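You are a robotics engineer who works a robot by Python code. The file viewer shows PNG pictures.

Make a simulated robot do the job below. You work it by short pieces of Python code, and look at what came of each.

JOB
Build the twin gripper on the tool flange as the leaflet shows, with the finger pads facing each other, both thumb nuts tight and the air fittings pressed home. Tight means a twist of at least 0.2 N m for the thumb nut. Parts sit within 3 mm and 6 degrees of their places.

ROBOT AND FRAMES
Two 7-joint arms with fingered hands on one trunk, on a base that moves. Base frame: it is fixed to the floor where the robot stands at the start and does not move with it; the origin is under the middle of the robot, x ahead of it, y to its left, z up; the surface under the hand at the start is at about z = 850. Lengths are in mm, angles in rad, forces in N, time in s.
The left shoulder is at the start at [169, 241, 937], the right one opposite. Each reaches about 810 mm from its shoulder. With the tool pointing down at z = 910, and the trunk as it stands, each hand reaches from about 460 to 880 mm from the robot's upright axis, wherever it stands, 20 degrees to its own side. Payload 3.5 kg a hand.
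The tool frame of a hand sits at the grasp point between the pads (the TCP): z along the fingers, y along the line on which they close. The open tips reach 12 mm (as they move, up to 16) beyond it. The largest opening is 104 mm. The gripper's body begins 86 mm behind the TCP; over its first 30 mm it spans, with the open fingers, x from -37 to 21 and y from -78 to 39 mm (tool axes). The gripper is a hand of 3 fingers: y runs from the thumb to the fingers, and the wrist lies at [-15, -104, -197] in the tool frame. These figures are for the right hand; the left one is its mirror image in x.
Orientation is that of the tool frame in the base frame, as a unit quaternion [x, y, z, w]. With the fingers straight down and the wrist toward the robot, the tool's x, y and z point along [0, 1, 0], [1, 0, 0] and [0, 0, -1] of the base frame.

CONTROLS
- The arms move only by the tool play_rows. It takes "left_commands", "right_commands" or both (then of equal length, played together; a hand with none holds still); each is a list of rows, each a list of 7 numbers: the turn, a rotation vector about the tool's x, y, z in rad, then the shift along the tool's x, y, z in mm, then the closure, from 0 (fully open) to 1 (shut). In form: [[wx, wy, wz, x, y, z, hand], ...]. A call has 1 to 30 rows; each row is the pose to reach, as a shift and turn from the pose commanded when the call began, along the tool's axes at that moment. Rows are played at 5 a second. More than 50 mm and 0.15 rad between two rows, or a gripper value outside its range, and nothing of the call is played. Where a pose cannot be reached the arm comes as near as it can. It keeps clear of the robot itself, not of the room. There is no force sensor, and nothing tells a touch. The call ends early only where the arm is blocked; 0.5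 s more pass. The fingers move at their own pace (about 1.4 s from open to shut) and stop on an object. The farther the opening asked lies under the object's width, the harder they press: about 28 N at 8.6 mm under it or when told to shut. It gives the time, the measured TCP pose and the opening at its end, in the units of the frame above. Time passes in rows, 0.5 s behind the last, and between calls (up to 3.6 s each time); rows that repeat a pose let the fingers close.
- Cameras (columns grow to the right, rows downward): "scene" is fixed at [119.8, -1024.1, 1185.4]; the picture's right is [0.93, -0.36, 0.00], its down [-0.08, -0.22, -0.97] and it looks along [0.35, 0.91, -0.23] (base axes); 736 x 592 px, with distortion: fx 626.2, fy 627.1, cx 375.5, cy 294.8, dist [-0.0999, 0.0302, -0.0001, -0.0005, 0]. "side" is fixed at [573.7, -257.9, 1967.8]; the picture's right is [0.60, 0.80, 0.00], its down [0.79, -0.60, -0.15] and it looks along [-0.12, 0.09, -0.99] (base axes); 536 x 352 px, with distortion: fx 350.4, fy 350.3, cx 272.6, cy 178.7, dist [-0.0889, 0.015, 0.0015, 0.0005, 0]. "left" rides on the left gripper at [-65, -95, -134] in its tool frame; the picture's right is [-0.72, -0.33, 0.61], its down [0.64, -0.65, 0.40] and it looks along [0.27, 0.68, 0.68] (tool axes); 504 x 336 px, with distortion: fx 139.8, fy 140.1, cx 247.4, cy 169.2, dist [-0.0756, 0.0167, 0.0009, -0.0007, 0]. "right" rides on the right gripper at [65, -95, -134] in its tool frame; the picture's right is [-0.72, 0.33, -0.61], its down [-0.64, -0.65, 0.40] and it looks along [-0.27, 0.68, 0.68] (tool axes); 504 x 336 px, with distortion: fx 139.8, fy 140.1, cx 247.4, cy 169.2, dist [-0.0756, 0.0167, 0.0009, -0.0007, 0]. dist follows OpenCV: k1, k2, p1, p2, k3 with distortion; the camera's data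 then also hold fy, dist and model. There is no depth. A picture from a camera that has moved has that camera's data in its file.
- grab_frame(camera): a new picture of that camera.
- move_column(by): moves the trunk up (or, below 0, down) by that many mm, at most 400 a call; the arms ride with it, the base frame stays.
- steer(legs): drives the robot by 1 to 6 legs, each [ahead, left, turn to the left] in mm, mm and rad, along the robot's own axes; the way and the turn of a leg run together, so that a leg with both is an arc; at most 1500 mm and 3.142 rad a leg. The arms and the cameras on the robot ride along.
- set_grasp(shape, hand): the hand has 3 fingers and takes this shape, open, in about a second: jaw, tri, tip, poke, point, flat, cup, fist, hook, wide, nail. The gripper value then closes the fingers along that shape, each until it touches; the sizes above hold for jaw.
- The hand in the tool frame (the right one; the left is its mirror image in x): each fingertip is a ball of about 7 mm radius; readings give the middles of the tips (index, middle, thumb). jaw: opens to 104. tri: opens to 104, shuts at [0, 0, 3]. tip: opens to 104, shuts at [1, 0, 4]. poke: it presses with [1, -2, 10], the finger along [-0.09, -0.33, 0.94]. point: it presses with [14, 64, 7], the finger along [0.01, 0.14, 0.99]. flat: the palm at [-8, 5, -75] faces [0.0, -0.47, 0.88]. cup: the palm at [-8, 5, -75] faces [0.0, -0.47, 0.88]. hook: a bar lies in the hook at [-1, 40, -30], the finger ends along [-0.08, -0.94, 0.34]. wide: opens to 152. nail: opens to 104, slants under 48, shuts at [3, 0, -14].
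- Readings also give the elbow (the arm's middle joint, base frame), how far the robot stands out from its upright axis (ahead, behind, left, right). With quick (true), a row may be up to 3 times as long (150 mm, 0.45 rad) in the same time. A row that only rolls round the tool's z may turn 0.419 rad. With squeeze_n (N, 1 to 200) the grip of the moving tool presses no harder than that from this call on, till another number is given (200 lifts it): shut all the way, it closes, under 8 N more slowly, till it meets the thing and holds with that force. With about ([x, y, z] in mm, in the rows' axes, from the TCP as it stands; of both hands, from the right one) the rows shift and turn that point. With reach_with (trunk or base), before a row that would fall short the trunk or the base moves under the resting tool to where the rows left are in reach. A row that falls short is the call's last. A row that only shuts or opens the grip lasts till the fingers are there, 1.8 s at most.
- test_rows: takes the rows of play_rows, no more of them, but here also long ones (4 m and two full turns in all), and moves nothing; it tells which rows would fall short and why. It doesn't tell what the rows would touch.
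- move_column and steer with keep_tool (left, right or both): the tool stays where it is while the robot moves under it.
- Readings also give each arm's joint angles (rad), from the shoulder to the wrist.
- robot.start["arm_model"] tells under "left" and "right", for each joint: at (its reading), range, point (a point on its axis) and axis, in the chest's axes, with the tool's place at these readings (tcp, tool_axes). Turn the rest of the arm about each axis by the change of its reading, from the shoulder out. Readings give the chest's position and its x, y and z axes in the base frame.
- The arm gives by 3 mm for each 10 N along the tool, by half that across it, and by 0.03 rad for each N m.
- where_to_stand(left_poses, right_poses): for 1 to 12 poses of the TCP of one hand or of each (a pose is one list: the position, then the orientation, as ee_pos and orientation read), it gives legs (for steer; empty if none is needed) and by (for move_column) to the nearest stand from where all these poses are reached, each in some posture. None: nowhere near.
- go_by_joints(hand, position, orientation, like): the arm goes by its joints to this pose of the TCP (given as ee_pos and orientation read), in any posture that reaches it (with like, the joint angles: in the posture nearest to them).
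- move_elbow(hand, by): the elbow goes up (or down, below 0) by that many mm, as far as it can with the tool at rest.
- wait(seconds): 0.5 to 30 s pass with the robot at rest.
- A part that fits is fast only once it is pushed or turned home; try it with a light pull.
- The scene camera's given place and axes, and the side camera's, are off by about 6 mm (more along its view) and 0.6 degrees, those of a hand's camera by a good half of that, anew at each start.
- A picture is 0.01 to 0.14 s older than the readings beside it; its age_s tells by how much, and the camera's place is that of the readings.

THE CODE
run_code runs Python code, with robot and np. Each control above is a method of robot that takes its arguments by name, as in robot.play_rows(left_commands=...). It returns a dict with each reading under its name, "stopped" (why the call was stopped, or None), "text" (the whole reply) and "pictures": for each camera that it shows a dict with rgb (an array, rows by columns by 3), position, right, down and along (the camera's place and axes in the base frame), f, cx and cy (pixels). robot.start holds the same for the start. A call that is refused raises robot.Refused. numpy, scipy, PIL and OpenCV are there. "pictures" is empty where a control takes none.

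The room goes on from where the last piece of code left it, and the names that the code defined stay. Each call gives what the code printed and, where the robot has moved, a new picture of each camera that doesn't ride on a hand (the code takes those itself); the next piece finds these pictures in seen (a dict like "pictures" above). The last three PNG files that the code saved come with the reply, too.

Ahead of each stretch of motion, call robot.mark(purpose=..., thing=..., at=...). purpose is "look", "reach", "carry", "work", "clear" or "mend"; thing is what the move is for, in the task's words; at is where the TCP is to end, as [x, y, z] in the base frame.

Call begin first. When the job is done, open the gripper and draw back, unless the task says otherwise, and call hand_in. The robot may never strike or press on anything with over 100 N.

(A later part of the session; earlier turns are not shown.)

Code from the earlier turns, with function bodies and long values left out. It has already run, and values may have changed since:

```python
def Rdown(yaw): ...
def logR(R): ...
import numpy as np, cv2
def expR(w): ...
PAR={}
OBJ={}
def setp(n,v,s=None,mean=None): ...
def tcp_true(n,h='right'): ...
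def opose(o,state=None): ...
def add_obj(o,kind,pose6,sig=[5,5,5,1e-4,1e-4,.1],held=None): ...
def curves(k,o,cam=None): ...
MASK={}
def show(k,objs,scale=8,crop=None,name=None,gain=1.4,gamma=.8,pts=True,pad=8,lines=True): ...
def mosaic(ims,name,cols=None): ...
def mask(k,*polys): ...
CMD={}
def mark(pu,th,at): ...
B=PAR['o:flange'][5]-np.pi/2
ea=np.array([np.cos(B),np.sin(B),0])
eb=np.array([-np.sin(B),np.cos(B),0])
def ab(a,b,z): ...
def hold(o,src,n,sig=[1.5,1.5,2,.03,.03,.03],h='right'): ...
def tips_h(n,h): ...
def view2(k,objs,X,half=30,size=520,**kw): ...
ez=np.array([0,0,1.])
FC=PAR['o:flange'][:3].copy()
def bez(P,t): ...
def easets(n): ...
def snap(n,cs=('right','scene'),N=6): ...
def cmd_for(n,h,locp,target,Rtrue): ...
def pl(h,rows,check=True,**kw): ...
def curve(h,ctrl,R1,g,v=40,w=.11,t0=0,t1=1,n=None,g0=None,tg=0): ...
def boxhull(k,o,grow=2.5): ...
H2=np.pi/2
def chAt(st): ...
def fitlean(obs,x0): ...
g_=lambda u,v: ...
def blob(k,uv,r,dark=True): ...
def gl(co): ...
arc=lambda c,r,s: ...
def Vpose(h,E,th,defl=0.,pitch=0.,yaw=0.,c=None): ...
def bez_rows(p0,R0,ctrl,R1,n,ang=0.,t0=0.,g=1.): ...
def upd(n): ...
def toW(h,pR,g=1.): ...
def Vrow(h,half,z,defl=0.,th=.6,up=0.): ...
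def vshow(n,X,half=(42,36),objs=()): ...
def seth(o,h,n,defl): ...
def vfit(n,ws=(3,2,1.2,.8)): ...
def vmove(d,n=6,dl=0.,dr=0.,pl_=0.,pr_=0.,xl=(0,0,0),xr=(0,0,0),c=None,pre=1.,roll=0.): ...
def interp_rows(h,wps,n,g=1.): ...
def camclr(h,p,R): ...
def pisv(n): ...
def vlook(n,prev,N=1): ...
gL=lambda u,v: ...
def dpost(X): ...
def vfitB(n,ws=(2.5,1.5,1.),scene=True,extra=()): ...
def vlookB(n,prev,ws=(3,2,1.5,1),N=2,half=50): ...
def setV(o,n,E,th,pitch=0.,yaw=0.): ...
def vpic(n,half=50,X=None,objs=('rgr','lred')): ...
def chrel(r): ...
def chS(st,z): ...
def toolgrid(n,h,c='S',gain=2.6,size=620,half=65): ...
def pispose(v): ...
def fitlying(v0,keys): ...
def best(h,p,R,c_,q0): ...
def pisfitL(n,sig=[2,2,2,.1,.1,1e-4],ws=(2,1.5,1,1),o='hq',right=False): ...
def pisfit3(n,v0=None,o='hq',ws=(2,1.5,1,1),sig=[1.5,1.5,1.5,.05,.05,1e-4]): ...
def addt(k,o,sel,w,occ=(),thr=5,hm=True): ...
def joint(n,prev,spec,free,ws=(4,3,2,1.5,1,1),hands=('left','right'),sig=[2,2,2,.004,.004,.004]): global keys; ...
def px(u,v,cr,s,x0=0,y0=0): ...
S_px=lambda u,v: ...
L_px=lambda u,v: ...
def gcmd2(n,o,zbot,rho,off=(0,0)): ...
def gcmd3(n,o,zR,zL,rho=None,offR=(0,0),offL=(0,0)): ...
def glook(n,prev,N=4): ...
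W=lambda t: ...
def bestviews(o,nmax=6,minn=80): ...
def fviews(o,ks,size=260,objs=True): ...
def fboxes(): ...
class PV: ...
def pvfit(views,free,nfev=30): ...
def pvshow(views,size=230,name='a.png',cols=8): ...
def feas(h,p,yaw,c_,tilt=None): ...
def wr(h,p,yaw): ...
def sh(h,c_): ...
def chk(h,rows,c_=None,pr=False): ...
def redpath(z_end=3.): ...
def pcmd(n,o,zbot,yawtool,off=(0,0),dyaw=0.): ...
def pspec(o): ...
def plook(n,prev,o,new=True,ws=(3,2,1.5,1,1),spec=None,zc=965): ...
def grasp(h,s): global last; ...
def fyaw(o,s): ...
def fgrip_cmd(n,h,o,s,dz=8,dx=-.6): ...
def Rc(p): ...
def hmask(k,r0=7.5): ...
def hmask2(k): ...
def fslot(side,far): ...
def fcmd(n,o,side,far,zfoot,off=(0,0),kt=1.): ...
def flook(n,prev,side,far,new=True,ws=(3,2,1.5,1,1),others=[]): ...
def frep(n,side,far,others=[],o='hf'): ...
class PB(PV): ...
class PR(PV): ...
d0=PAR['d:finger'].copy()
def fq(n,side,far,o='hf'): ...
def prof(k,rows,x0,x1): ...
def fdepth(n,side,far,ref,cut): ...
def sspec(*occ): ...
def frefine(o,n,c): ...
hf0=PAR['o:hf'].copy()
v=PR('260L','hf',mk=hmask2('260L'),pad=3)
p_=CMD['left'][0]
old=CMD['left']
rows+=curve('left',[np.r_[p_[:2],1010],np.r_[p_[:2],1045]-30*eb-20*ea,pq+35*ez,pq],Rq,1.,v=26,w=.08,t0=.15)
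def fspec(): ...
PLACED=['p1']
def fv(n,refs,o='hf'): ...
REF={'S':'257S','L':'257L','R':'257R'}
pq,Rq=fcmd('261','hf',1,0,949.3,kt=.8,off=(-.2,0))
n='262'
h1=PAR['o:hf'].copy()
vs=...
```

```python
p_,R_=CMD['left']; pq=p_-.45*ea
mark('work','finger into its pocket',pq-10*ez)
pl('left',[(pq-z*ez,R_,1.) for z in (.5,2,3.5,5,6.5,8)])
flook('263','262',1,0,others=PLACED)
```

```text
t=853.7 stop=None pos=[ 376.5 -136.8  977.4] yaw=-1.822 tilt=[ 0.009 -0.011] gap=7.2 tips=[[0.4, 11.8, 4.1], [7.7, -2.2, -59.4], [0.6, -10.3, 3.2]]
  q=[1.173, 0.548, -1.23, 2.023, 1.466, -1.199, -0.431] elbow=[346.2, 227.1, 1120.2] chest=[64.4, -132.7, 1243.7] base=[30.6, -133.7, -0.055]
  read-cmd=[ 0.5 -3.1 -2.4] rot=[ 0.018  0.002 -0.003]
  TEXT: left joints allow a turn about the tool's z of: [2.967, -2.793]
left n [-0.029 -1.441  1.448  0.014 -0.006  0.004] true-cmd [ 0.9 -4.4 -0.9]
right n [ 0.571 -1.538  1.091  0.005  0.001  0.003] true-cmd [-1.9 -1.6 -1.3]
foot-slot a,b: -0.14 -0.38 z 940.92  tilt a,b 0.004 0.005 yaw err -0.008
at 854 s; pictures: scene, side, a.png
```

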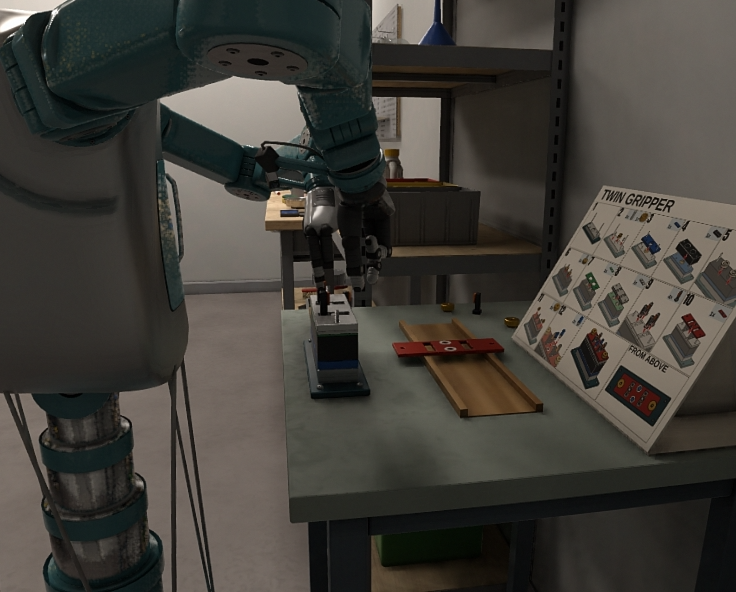

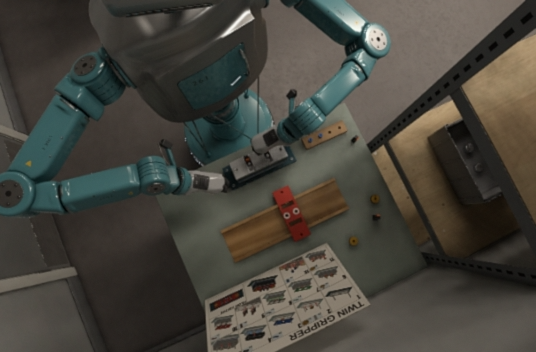

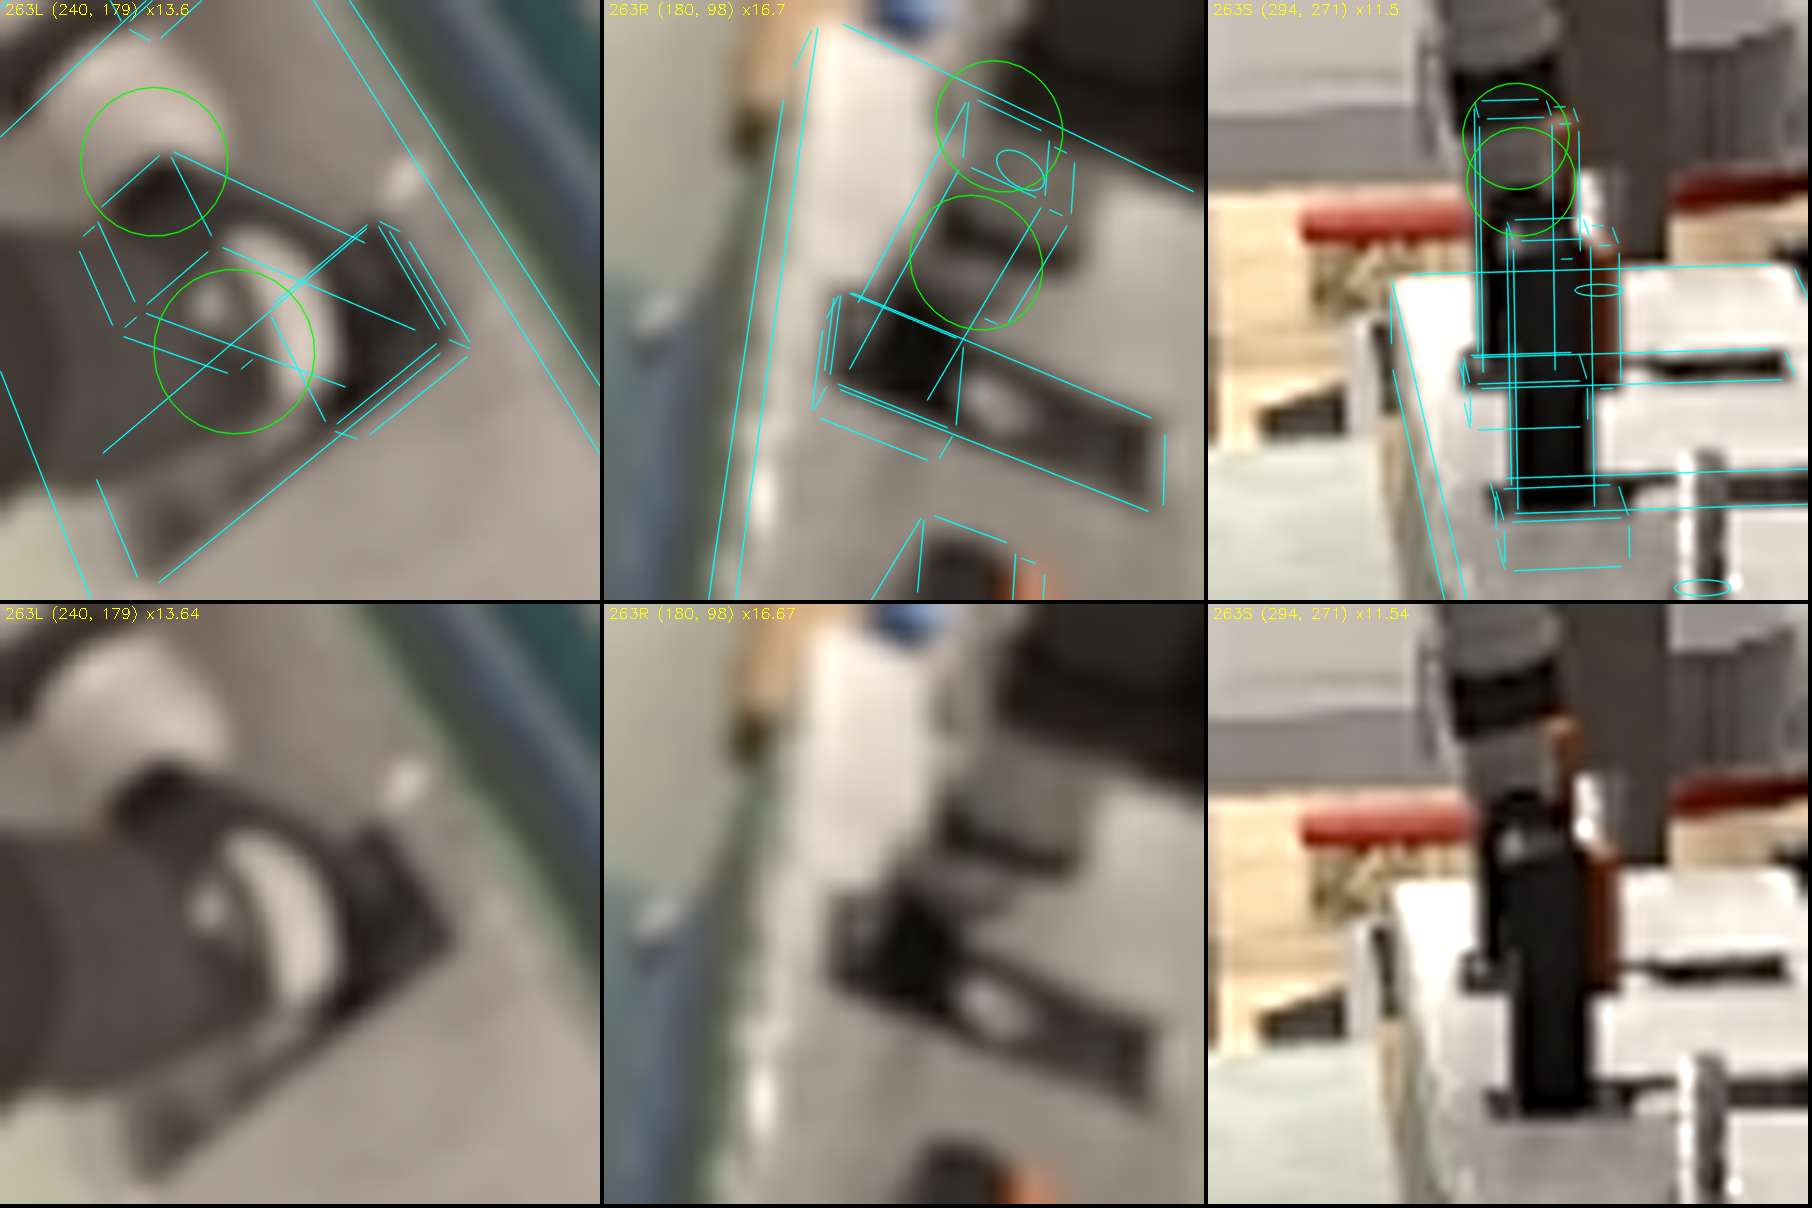

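```python
p_,R_=CMD['left']; pq=p_-2.2*ez
PAR['d:finger']=d0.copy()
pg,Rg=cmd_for('258','left',[0,-.5,4],PAR['o:f2'][:3]-8*ez,Rdown(fyaw('f2',1))); hov=pg+24*ez
def turnrows(h,P0,ctrl,y0,y1,g,v=40,w=.13,t0=.0,t1=1.,n=None,Rend=None,R0=None):
    P=[P0]+[np.array(c,float) for c in ctrl]; ts=np.linspace(0,1,200); X=np.array([bez(P,t) for t in ts]); s=np.r_[0,np.cumsum(np.linalg.norm(np.diff(X,axis=0),axis=1))]
    n=n or int(np.ceil(max(s[-1]/v,abs(y1-y0)/w/(t1-t0))))+1; out=[]
    e0=logR(R0@Rdown(y0).T) if R0 is not None else np.zeros(3); e1=logR(Rend@Rdown(y1).T) if Rend is not None else np.zeros(3)
    for f in easets(n):
        k=np.clip((f-t0)/(t1-t0),0,1); out.append((bez(P,np.interp(f*s[-1],s,ts)),expR(e0*(1-k)+e1*k)@Rdown(y0+(y1-y0)*k),g))
    return out
for y1 in (fyaw('f2',1),fyaw('f2',1)-2*np.pi):
    rows=turnrows('left',pq+30*ez,[pq+70*ez,ab(450,60,1040),hov+110*ez-40*eb,hov],B-H2,y1,.74,Rend=Rg,R0=R_,t1=.85,w=.14); chk('left',rows,pr=True)
```

```text
   [ 396.  -50. 1014.] [ 1.24  0.59 -1.21  2.1   1.49 -1.19 -0.3 ] 0.0 0.42 [ 292.  307. 1141.] 106
   [ 400.  -42. 1022.] [ 1.27  0.63 -1.22  2.15  1.43 -1.17 -0.13] 0.0 0.36 [ 287.  318. 1151.] 110
   [ 404.  -32. 1028.] [ 1.29  0.67 -1.23  2.2   1.36 -1.15  0.03] 0.0 0.31 [ 280.  328. 1158.] 115
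   [ 408.  -22. 1030.] [ 1.31  0.71 -1.24  2.24  1.28 -1.15  0.2 ] 0.0 0.27 [ 274.  337. 1164.] 121
   [ 413.  -11. 1032.] [ 1.33  0.75 -1.25  2.28  1.2  -1.16  0.36] 0.0 0.23 [ 268.  344. 1170.] 127
   [ 417.    1. 1033.] [ 1.34  0.78 -1.27  2.32  1.12 -1.19  0.52] 0.0 0.19 [ 263.  350. 1174.] 132
   [ 421.   12. 1033.] [ 1.36  0.8  -1.29  2.35  1.05 -1.23  0.68] 0.0 0.16 [ 259.  354. 1179.] 137
   [ 425.   23. 1033.] [ 1.38  0.81 -1.32  2.37  0.98 -1.28  0.84] 0.0 0.14 [ 257.  357. 1184.] 140
   [ 428.   35. 1032.] [ 1.41  0.82 -1.35  2.39  0.93 -1.34  0.99] 0.0 0.12 [ 257.  359. 1190.] 142
   [ 432.   46. 1031.] [ 1.45  0.82 -1.4   2.4   0.88 -1.4   1.14] 0.0 0.11 [ 258.  359. 1196.] 142
   [ 436.   58. 1030.] [ 1.49  0.82 -1.45  2.41  0.85 -1.46  1.29] 0.0 0.1 [ 261.  358. 1204.] 141
   [ 439.   69. 1028.] [ 1.54  0.81 -1.51  2.41  0.83 -1.52  1.43] 0.0 0.11 [ 265.  357. 1213.] 138
   [ 442.   81. 1025.] [ 1.59  0.79 -1.57  2.39  0.83 -1.57  1.58] 0.0 0.12 [ 269.  354. 1223.] 135
   [ 445.   92. 1022.] [ 1.64  0.77 -1.64  2.38  0.84 -1.62  1.72] 0.0 0.14 [ 274.  350. 1233.] 130
   [ 448.  103. 1019.] [ 1.69  0.75 -1.7   2.35  0.87 -1.67  1.86] 0.0 0.16 [ 280.  345. 1243.] 126
   [ 451.  114. 1016.] [ 1.74  0.72 -1.76  2.32  0.9  -1.7   1.99] 0.0 0.2 [ 285.  340. 1252.] 120
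   [ 453.  125. 1012.] [ 1.77  0.7  -1.81  2.28  0.95 -1.73  2.12] 0.0 0.24 [ 290.  334. 1260.] 115
   [ 456.  136. 1007.] [ 1.8   0.67 -1.86  2.23  1.   -1.76  2.23] 0.0 0.25 [ 294.  329. 1266.] 109
   [ 458.  147. 1002.] [ 1.82  0.65 -1.9   2.18  1.06 -1.78  2.34] 0.0 0.23 [ 299.  324. 1270.] 104
   [460. 158. 996.] [ 1.83  0.62 -1.93  2.12  1.11 -1.79  2.44] 0.0 0.22 [ 302.  319. 1272.] 96
   [461. 168. 990.] [ 1.83  0.6  -1.95  2.06  1.17 -1.8   2.54] 0.0 0.21 [ 306.  314. 1273.] 85
   [463. 178. 984.] [ 1.82  0.59 -1.97  1.99  1.22 -1.81  2.63] 0.0 0.2 [ 309.  310. 1271.] 76
   [464. 187. 976.] [ 1.81  0.57 -1.99  1.92  1.28 -1.81  2.71] 0.0 0.19 [ 312.  307. 1269.] 66
   [466. 196. 968.] [ 1.8   0.56 -2.    1.85  1.34 -1.82  2.79] 0.0 0.19 [ 315.  304. 1265.] 58
   [466. 204. 959.] [ 1.78  0.55 -2.01  1.77  1.39 -1.81  2.86] 0.0 0.14 [ 318.  301. 1260.] 50
   [467. 212. 950.] [ 1.75  0.56 -2.    1.75  1.37 -1.81  2.86] 0.0 0.14 [ 316.  304. 1252.] 43
   [468. 218. 940.] [ 1.71  0.58 -1.98  1.73  1.32 -1.81  2.84] 0.0 0.16 [ 313.  308. 1241.] 36
   [468. 224. 929.] [ 1.66  0.59 -1.95  1.72  1.28 -1.82  2.83] 0.0 0.18 [ 310.  312. 1230.] 31
   [468. 229. 918.] [ 1.62  0.61 -1.92  1.7   1.23 -1.82  2.81] 0.0 0.18 [ 307.  315. 1217.] 26
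   [468. 231. 913.] [ 1.58  0.61 -1.9   1.69  1.21 -1.83  2.8 ] 0.0 0.18 [ 305.  316. 1210.] 24
left 30 steps [33.7   0.14] err 0.0 marg 0.10 shelf 24 q [ 1.58  0.61 -1.9   1.69  1.21 -1.83  2.8 ] elbow [ 305.  316. 1210.]
   [ 396.  -49. 1014.] [ 1.26  0.56 -1.21  2.03  1.59 -1.23 -0.48] 0.0 0.48 [ 297.  301. 1143.] 100
   [ 400.  -40. 1024.] [ 1.31  0.55 -1.22  1.96  1.72 -1.28 -0.66] 0.0 0.55 [ 303.  300. 1155.] 91
   [ 406.  -28. 1029.] [ 1.35  0.55 -1.23  1.89  1.82 -1.35 -0.83] 0.0 0.62 [ 308.  298. 1164.] 82
   [ 411.  -16. 1032.] [ 1.38  0.54 -1.25  1.81  1.91 -1.42 -1.01] 0.0 0.59 [ 312.  296. 1173.] 75
   [ 416.   -2. 1033.] [ 1.42  0.52 -1.29  1.74  1.98 -1.49 -1.17] 0.0 0.52 [ 317.  293. 1183.] 68
   [ 420.   11. 1033.] [ 1.47  0.51 -1.33  1.67  2.03 -1.56 -1.33] 0.0 0.45 [ 322.  289. 1193.] 62
   [ 425.   24. 1033.] [ 1.52  0.49 -1.39  1.61  2.08 -1.63 -1.49] 0.0 0.38 [ 326.  285. 1204.] 57
   [ 429.   37. 1032.] [ 1.57  0.47 -1.46  1.55  2.12 -1.69 -1.65] 0.0 0.32 [ 330.  280. 1216.] 53
   [ 433.   50. 1031.] [ 1.61  0.45 -1.53  1.5   2.14 -1.74 -1.8 ] 0.0 0.27 [ 334.  275. 1227.] 51
   [ 437.   64. 1029.] [ 1.66  0.44 -1.6   1.46  2.15 -1.79 -1.96] 0.0 0.22 [ 337.  270. 1238.] 50
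   [ 441.   77. 1026.] [ 1.7   0.42 -1.67  1.44  2.14 -1.83 -2.11] 0.0 0.17 [ 340.  266. 1247.] 50
   [ 444.   90. 1023.] [ 1.73  0.4  -1.73  1.42  2.12 -1.87 -2.26] 0.0 0.14 [ 342.  262. 1254.] 51
   [ 448.  103. 1019.] [ 1.76  0.39 -1.78  1.42  2.09 -1.89 -2.4 ] 0.0 0.12 [ 342.  260. 1260.] 52
   [ 451.  116. 1015.] [ 1.78  0.39 -1.83  1.43  2.04 -1.91 -2.54] 0.0 0.1 [ 343.  258. 1265.] 53
   [ 454.  129. 1010.] [ 1.79  0.39 -1.87  1.45  1.99 -1.92 -2.67] 0.0 0.09 [ 342.  259. 1269.] 54
   [ 456.  142. 1005.] [ 1.81  0.4  -1.91  1.47  1.92 -1.91 -2.8 ] 0.0 0.09 [ 341.  261. 1272.] 55
   [459. 154. 999.] [ 1.82  0.41 -1.94  1.51  1.85 -1.9  -2.92] 0.0 0.08 [ 339.  264. 1274.] 56
   [461. 166. 992.] [ 1.81  0.43 -1.96  1.56  1.76 -1.9  -3.  ] 8.6 0.0 [ 336.  270. 1272.] 56
   [463. 177. 984.] [ 1.8   0.46 -1.96  1.61  1.66 -1.89 -3.  ] 44.0 0.0 [ 332.  278. 1267.] 57
   [465. 188. 975.] [ 1.83  0.48 -2.02  1.67  1.6  -1.84 -3.  ] 78.9 0.0 [ 328.  283. 1273.] 60
   [466. 198. 966.] [ 1.89  0.48 -2.13  1.73  1.56 -1.74 -3.  ] 110.2 0.0 [ 325.  284. 1287.] 56
   [467. 207. 955.] [ 1.94  0.46 -2.25  1.77  1.53 -1.63 -3.  ] 131.3 0.0 [ 324.  282. 1300.] 47
   [468. 216. 944.] [ 1.94  0.46 -2.3   1.75  1.52 -1.58 -3.  ] 133.9 0.0 [ 324.  282. 1298.] 39
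   [468. 223. 932.] [ 1.93  0.45 -2.33  1.74  1.52 -1.54 -3.  ] 135.5 0.0 [ 326.  281. 1296.] 33
   [468. 229. 919.] [ 1.92  0.45 -2.37  1.72  1.51 -1.5  -3.  ] 136.0 0.0 [ 327.  280. 1291.] 28
   [468. 231. 913.] [ 1.91  0.44 -2.39  1.71  1.5  -1.48 -3.  ] 135.9 0.0 [ 328.  279. 1289.] 26
left 26 steps [34.6   0.13] err 136.0 marg 0.00 shelf 26 q [ 1.91  0.44 -2.39  1.71  1.5  -1.48 -3.  ] elbow [ 328.  279. 1289.]
at 854 s; pictures: none, as the robot has not moved
```

```python
mark('clear','finger',pq+30*ez)
pl('left',[(pq,R_,1.),(pq,R_,.74),(pq+5*ez,R_,.74),(pq+18*ez,R_,.74),(pq+30*ez,R_,.74)])
snap('264',('left','right','scene'),N=4)
c,y=fslot(1,0); add_obj('p2',OBJ['f4']['kind'],np.r_[c[:2],980,0,0,y],[1,1,1,.03,.03,.05]); PLACED=['p1','p2']
joint('264','263',sspec(*PLACED),[],ws=(3,2,1.5,1))
X=np.r_[FC[:2],955]
mosaic([view2('264'+c_,PLACED+['grey'],X,half=hh,size=600,pts=False,gain=1.6) for c_,hh in (('R',45),('L',55),('S',32))],'a.png')
rows=turnrows('left',pq+30*ez,[pq+70*ez,ab(450,60,1040),hov+110*ez-40*eb,hov],B-H2,fyaw('f2',1),.74,Rend=Rg,R0=R_,t1=.85,w=.14)
```

```text
t=856.1 stop=None pos=[ 376.8 -138.4 1006.1] yaw=-1.822 tilt=[ 0.009 -0.011] gap=26.6 tips=[[0.7, 21.0, 3.9], [9.4, -4.1, -46.8], [-0.2, -21.7, 3.3]]
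  q=[1.223, 0.539, -1.196, 2.04, 1.511, -1.241, -0.391] elbow=[352.2, 225.8, 1134.8] chest=[64.3, -132.7, 1243.7] base=[30.6, -133.7, -0.055]
  read-cmd=[ 0.8 -4.7 -1.5] rot=[ 0.018  0.002 -0.003]
  TEXT: left joints allow a turn about the tool's z of: [2.967, -2.793]
left n [ 0.834 -1.487  1.598  0.011 -0.002  0.006] true-cmd [ 1.3 -5.5 -0. ]
right n [ 0.544 -1.31   0.677  0.005  0.     0.003] true-cmd [-1.9 -1.4 -1.8]
at 856 s; pictures: scene, side, a.png
```

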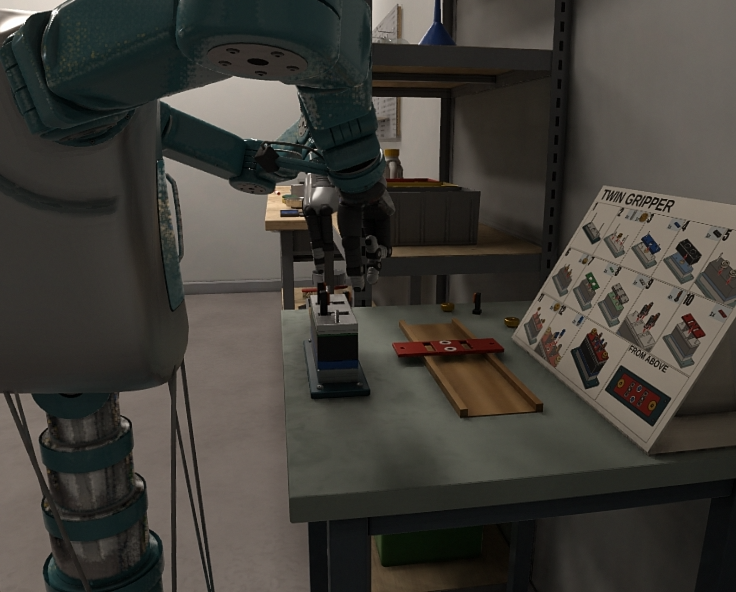

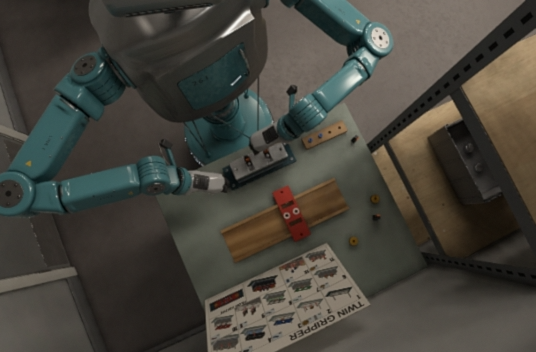

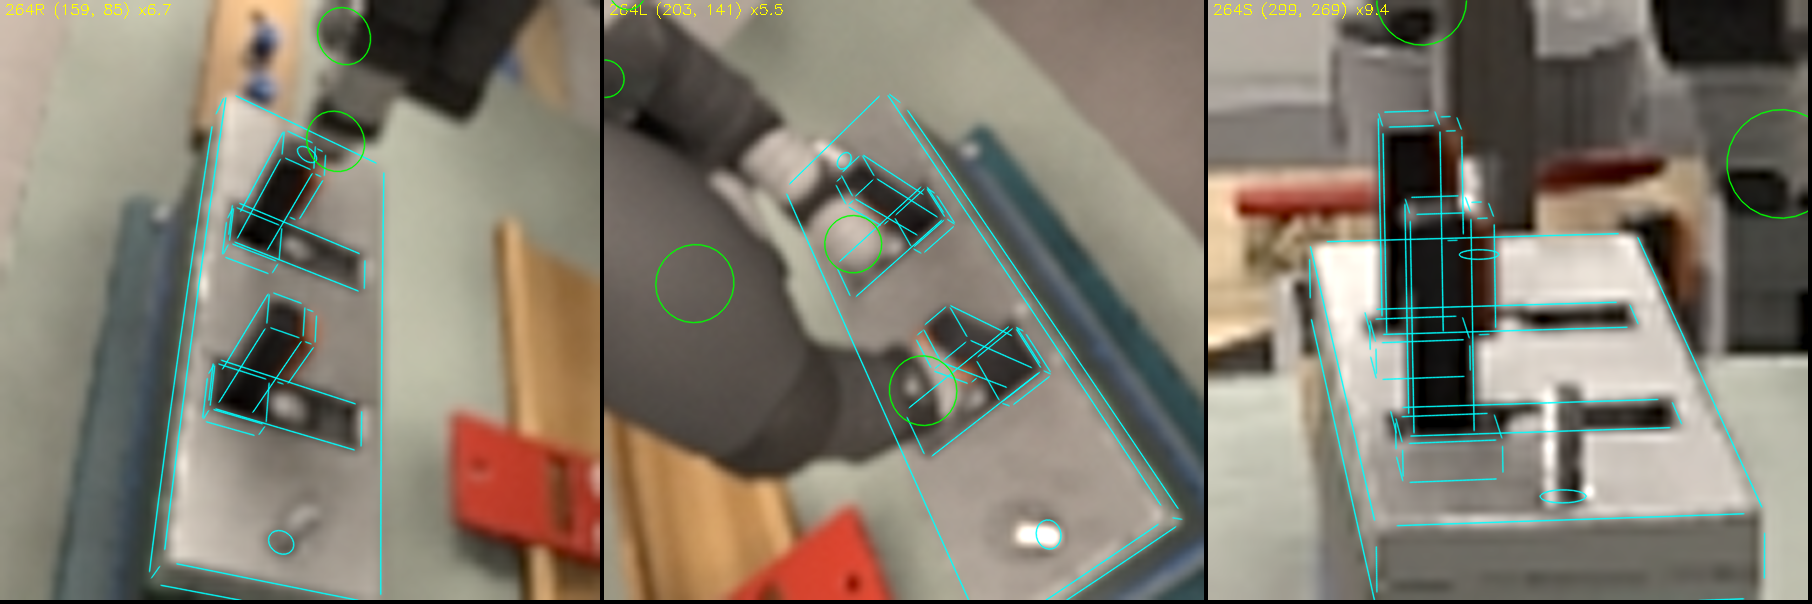

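```python
hov=pg+36*ez-6*eb
rows=turnrows('left',CMD['left'][0],[pq+70*ez,ab(450,60,1040),hov+100*ez-36*eb,hov],B-H2,fyaw('f2',1),.74,Rend=Rg,R0=R_,t1=.88,w=.14); chk('left',rows)
mark('reach','finger',pg)
pl('left',rows)
snap('265',('left','right','scene','side'),N=4); n='265'
top=PAR['o:f2'][:3]
setp('n:265:left',np.zeros(6),[3,3,3,.01,.01,.01]); setp('n:265:right',PAR['n:264:right'],[1,1,1,.003,.003,.003])
mosaic([show(n+'L',['f2','holder'],2,crop=(0,0,504,336),pts=False),view2(n+'L',['f2'],top-15*ez,half=24,size=450,pts=False,gain=2),view2(n+'R',['f2'],top+20*ez,half=30,size=450,pts=False,gain=2)],'a.png')
```

```text
left 29 steps [12.08  0.14] err 0.0 marg 0.11 shelf 29 q [ 1.64  0.6  -1.94  1.71  1.26 -1.82  2.82] elbow [ 309.  313. 1223.]
t=862.2 stop=None pos=[505.2 119.1 928.2] yaw=1.611 tilt=[0.011 0.042] gap=26.6 tips=[[0.7, 21.0, 3.9], [9.4, -4.1, -46.8], [-0.2, -21.7, 3.3]]
  q=[1.696, 0.56, -2.009, 1.698, 1.309, -1.798, 2.831] elbow=[371.6, 232.6, 1233.6] chest=[64.4, -132.6, 1243.7] base=[30.6, -133.7, -0.055]
  read-cmd=[-0.3 -1.4  3.5] rot=[ 0.02   0.005 -0.001]
  TEXT: left joints allow a turn about the tool's z of: [2.094, -0.349]
at 862 s; pictures: scene, side, a.png
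```

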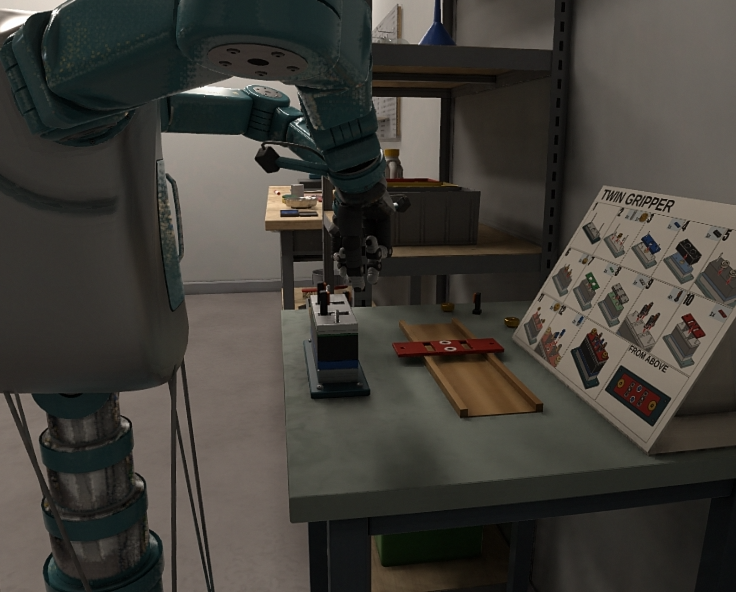

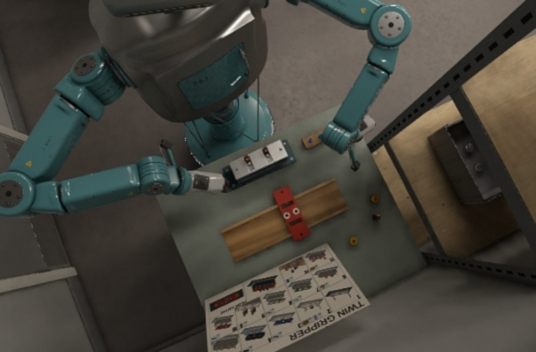

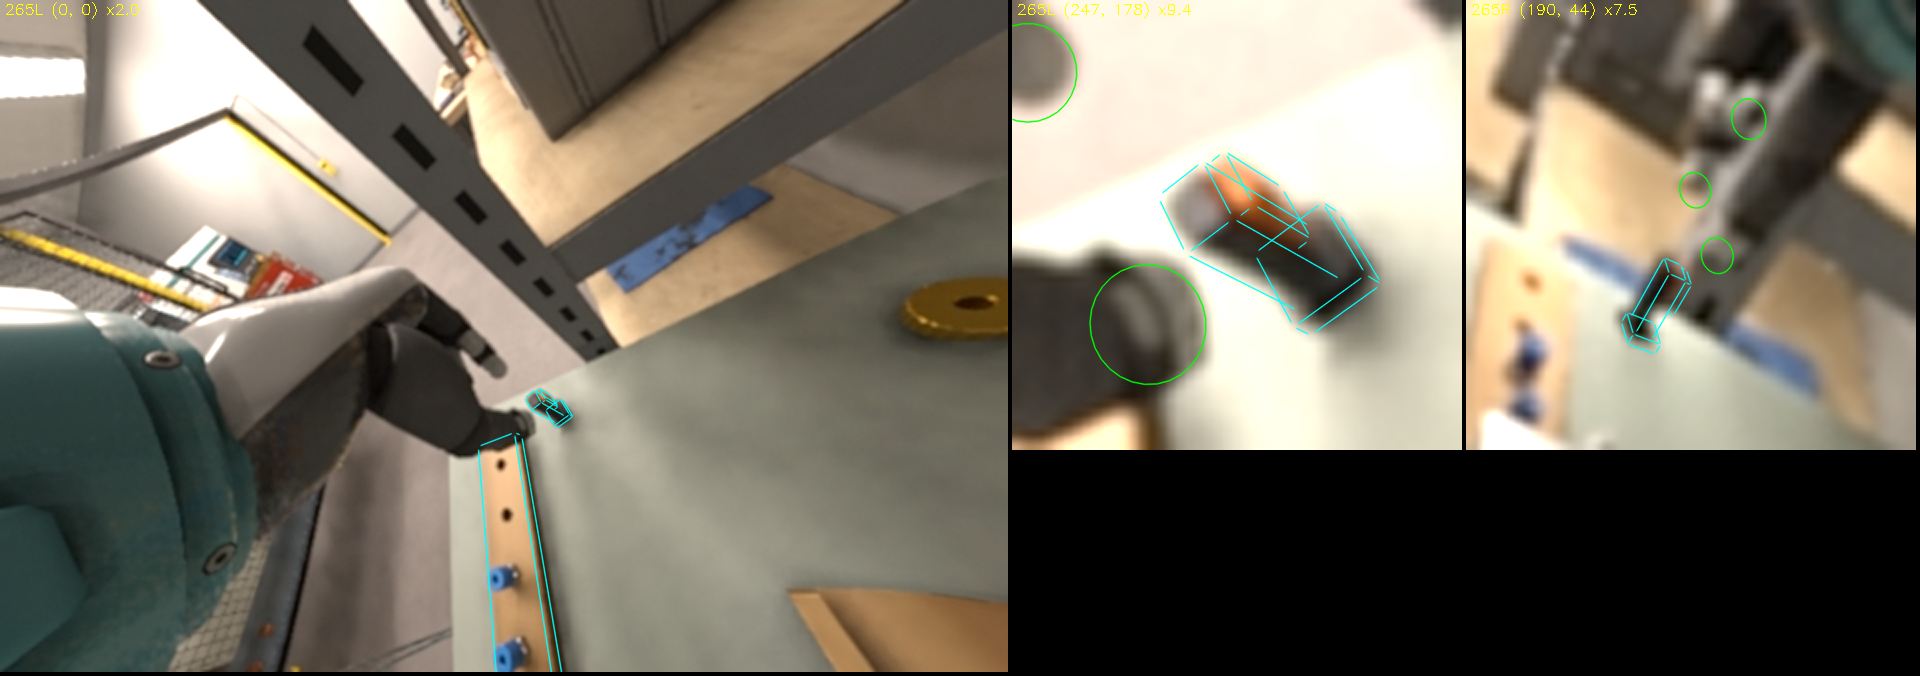

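```python
n='265'; setp('n:265:left',np.array([0,0,0,.008,0,.003]),[2,2,2,.01,.01,.005])
print(list(curves('265L','holder')[0].keys()), list(curves('265L','nutL')[0].keys()), list(curves('265L','fitL')[0].keys()))
joint(n,None,[('L','holder','t|h'),('L','nutL','t')],[],hands=('left',),ws=(4,3,2,1.5,1))
v=frefine('f2',n,'L'); print(tcp_true(n,'left')[1][:,2].round(3))
pvshow([v],300,name='b.png')
mosaic([show(n+'L',['f2','holder','nutL','fitL','fitR'],3.5,crop=(200,120,504,336),pts=True)],'a.png')
```

```text
['t+y', 't-x', 't-y', 't+x', 'b-y', 'v+x-y', 'v-x-y'] ['os1', 'os2', 'otn', 'otf', 'obn', 'in'] ['os1', 'os2', 'otn', 'otf', 'obn', 'in']
left n [-2.633  0.565  0.256  0.006 -0.001  0.001] true-cmd [-3.5 -1.3  3.7]
refine [-1.739 -0.067  0.     0.     0.     0.269]
[ 0.011  0.048 -0.999]
at 862 s; pictures: b.png, a.png
```

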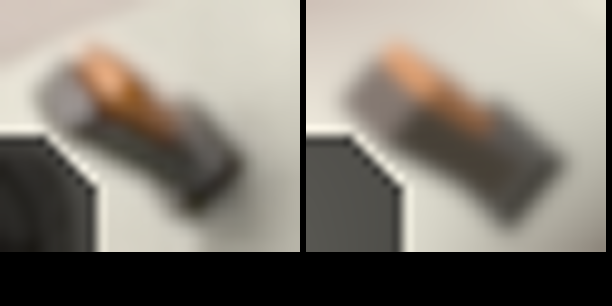

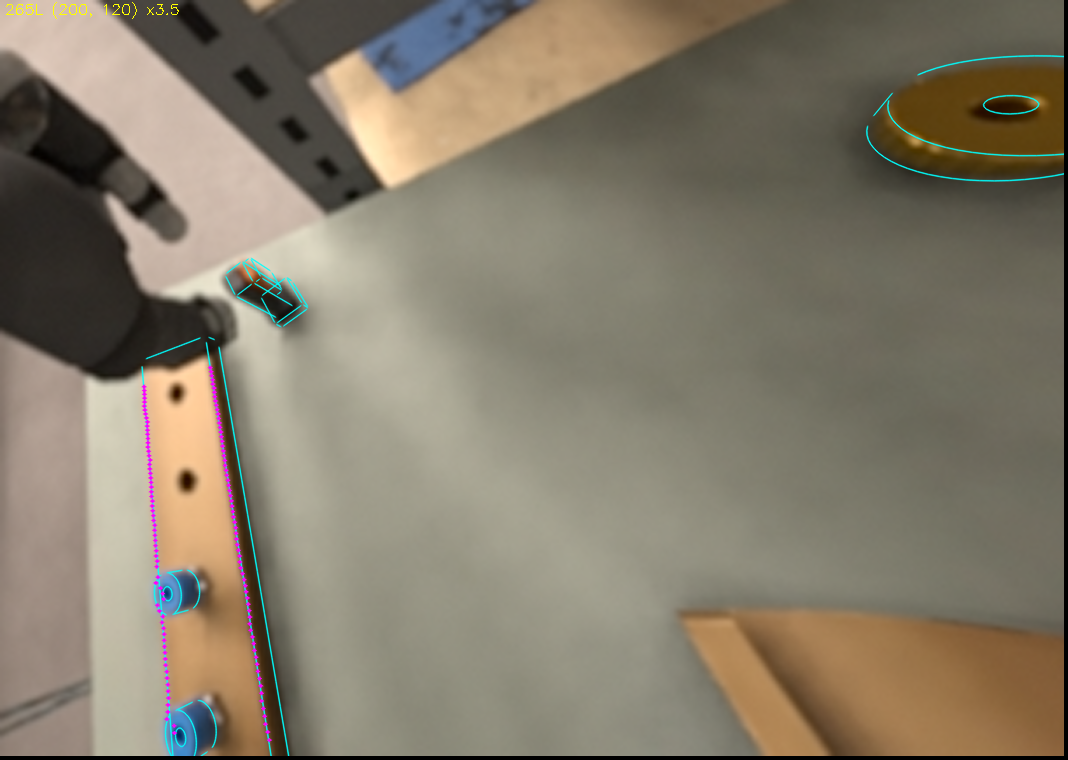

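```python
joint(n,None,[('L','holder','t'),('L','nutL','ot|in|ob'),('L','fitL','ot|os'),('L','fitR','ot|os')],[],hands=('left',),ws=(2,1.5,1))
vs=[]
for k in ('258L','259L','261L','265L'):
    PAR['o:tf']=PAR['o:f2'].copy(); 
    try:
        v=PR(k,'tf',mk=hmask(k,9.),pad=3); c_=pvfit([v],{'o:tf':[0,1,5]}); print(k,round(c_),(PAR['o:tf']-PAR['o:f2']).round(3))
        vs.append((v.im,v.res(True)))
    except Exception as e: print(k,e)
mosaic([np.clip(cv2.resize(im.astype(np.float32),(300,int(300*im.shape[0]/im.shape[1])),interpolation=cv2.INTER_CUBIC)*290,0,255).astype(np.uint8) for p in vs for im in p],'b.png',4)
```

```text
left n [-2.543  0.811  0.053  0.003  0.002  0.004] true-cmd [-3.5 -1.   3.5]
258L 3352 [-1.674  0.812  0.     0.     0.     0.218]
259L 4537 [-1.012  1.16   0.     0.     0.     0.213]
261L OpenCV(4.12.0) /io/opencv/modules/calib3d/src/undistort.dispatch.cpp:347: error: (-215:Assertion failed) CV_IS_MAT(_src) && CV_IS_MAT(_dst) && (_src->rows == 1 || _src->cols == 1) && (_dst->rows == 1 || _dst->cols == 1) && _src->cols + _src->rows - 1 == _dst->rows + _dst->cols - 1 && (CV_MAT_TYPE(_src->type) == CV_32FC2 || CV_MAT_TYPE(_src->type) == CV_64FC2) && (CV_MAT_TYPE(_dst->type) == CV_32FC2 || CV_MAT_TYPE(_dst->type) == CV_64FC2) in function 'cvUndistortPointsInternal'

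265L 1585 [-1.693 -0.122  0.     0.     0.     0.262]
at 862 s; pictures: b.png
```

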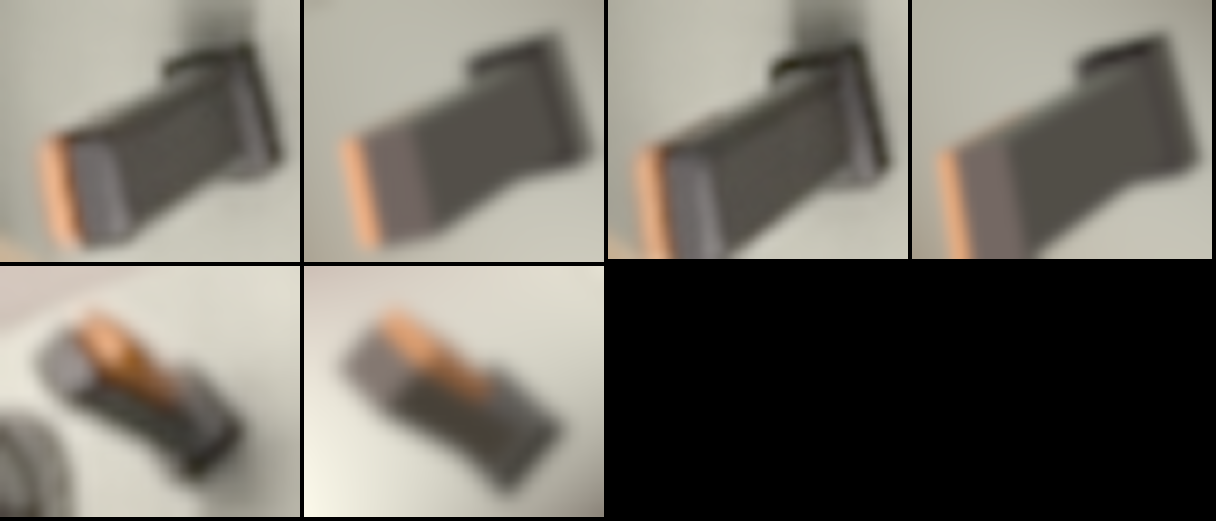

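```python
PAR['o:f2'][:2]+=[-1.6,.1]; PAR['o:f2'][5]+=.225
pq,Rq=fgrip_cmd('265','left','f2',1,dx=-1.0); p_=CMD['left'][0]; print(pq-p_)
rows=interp_rows('left',[(pq+20*ez,Rq)],4,g=.74); chk('left',rows+[(pq,Rq,.74)])
pl('left',rows)
snap('266',('left','right'),N=6); n='266'
joint(n,'265',[('L','holder','t'),('L','nutL','ot|in|ob'),('L','fitL','ot|os'),('L','fitR','ot|os')],[],hands=('left',),ws=(3,2,1.5,1))
v=frefine('f2',n,'L'); print(tcp_true(n,'left')[1][:,2].round(3))
p_,R_=opose('tf'); print((tips_h(n,'left')-p_)@R_)
top=PAR['o:f2'][:3]
mosaic([show(n+'L',['f2','holder','nutL','fitL','fitR'],2,crop=(0,0,504,336),pts=False),view2(n+'L',['tf'],top-15*ez,half=24,size=560,pts=False,gain=1.4)],'a.png')
```

```text
[  2.403   5.927 -37.747]
left 5 steps [20.    0.08] err 0.0 marg 0.09 shelf 20 q [ 1.52  0.58 -1.86  1.54  1.29 -1.8   2.91] elbow [ 308.  308. 1193.]
t=863.5 stop=None pos=[508.6 125.6 911.3] yaw=1.844 tilt=[ 0.009 -0.003] gap=26.6 tips=[[0.7, 21.0, 3.9], [9.4, -4.1, -46.8], [-0.2, -21.7, 3.3]]
  q=[1.628, 0.562, -1.957, 1.56, 1.389, -1.787, 2.927] elbow=[371.7, 232.0, 1222.8] chest=[64.3, -132.6, 1243.7] base=[30.6, -133.7, -0.055]
  read-cmd=[ 0.7 -0.9  4.3] rot=[0.018 0.005 0.005]
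  TEXT: left joints allow a turn about the tool's z of: [2.443, -0.175]
left n [-2.496  0.414  0.284  0.001  0.002  0.001] true-cmd [-2.5 -1.3  4.5]
refine [-0.146 -0.22   0.     0.     0.    -0.003]
[ 0.006 -0.002 -1.   ]
[[ -0.844  21.17   13.033]
 [ -9.648  -3.8    63.78 ]
 [  0.326 -21.521  13.795]]
at 863 s; pictures: scene, side, a.png
```

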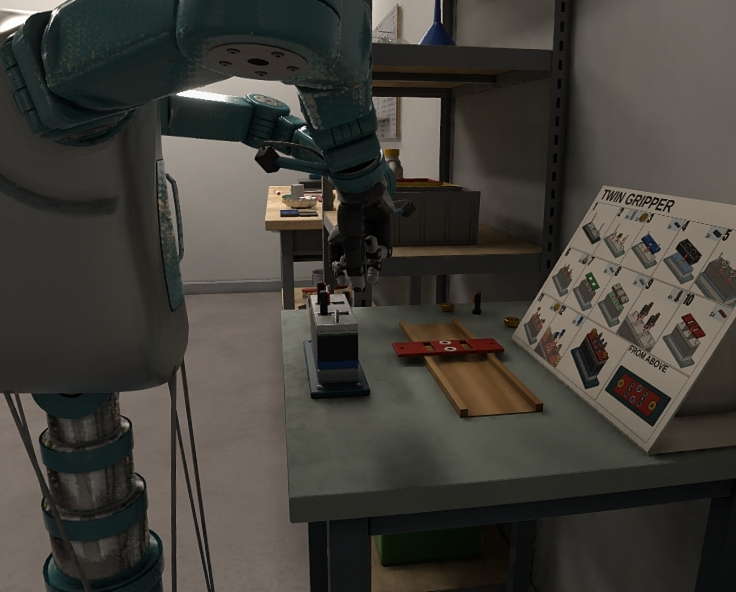

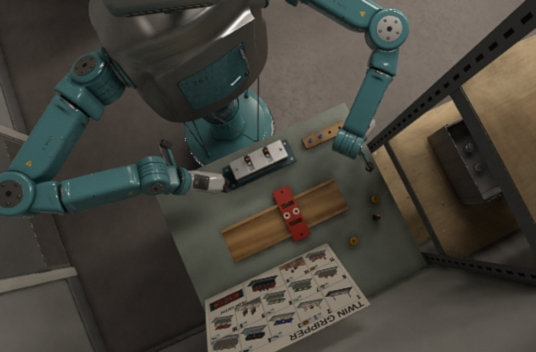

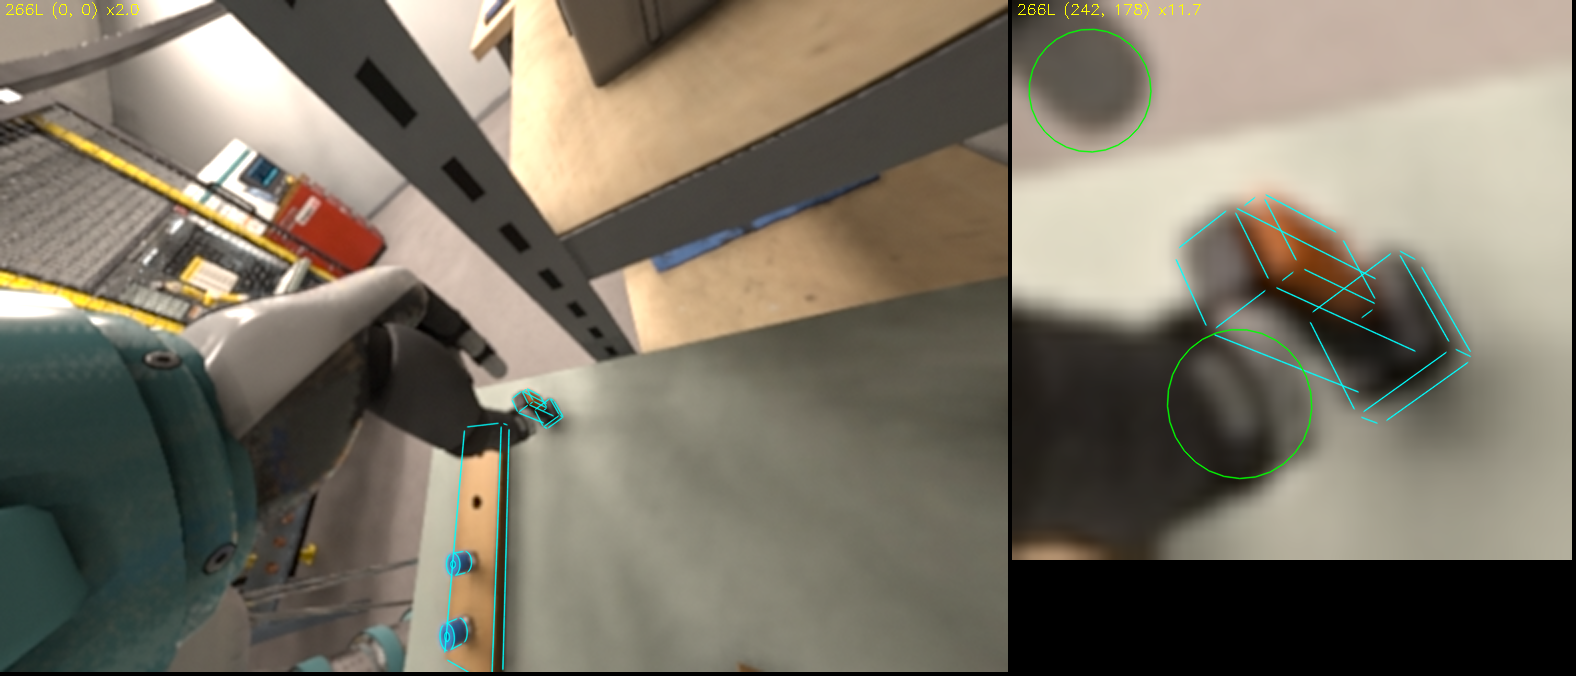

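```python
PAR['o:f2'][:]=PAR['o:tf']
p_,R_=opose('f2'); pq,Rq=cmd_for('266','left',[0,.6,4],p_-R_[:,0]*1.0-8*ez,Rdown(fyaw('f2',1))); p_=CMD['left'][0]; print(pq-p_)
pl('left',[(np.r_[pq[:2],p_[2]-4],Rq,.74),(pq+7*ez,Rq,.74),(pq,Rq,.74),(pq,Rq,.74),(pq,Rq,1.)],squeeze_n=7)
snap('267',('left','right'),N=6); n='267'
joint(n,'266',[('L','holder','t'),('L','fitL','ot|os'),('L','fitR','ot|os')],[],hands=('left',),ws=(2,1.5,1),sig=[1,1,1,.003,.003,.003])
p_,R_=opose('f2'); print((tips_h(n,'left')-p_)@R_)
hold('hf','f2','267',sig=[1.5,1.5,2,.08,.08,.1],h='left')
mosaic([view2(n+'L',['f2'],top-15*ez,half=24,size=560,pts=False,gain=1.4),view2(n+'L',[],top-15*ez,half=24,size=560,lines=False,gain=1.4)],'a.png')
```

```text
[ -0.726  -1.018 -21.014]
t=865.9 stop=None pos=[507.4 124.9 889.9] yaw=1.836 tilt=[0.002 0.   ] gap=6.9 tips=[[-1.1, 10.3, 4.6], [8.6, -3.7, -51.2], [0.4, -11.9, 3.5]]
  q=[1.585, 0.539, -1.965, 1.522, 1.363, -1.759, 2.916] elbow=[374.5, 227.1, 1209.6] chest=[64.3, -132.7, 1243.7] base=[30.6, -133.7, -0.055]
  read-cmd=[ 0.2 -0.5  3.9] rot=[0.019 0.005 0.003]
  TEXT: left joints allow a turn about the tool's z of: [2.443, -0.175]
left n [-2.238 -0.205  0.681  0.     0.001  0.001] true-cmd [-2.6 -1.2  4.6]
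[[  0.085   9.746  -8.54 ]
 [ -9.62   -4.272  47.254]
 [ -1.453 -12.452  -7.454]]
hf [ 1.029  0.559  3.946 -0.001 -0.     0.002]
at 866 s; pictures: scene, side, a.png
```

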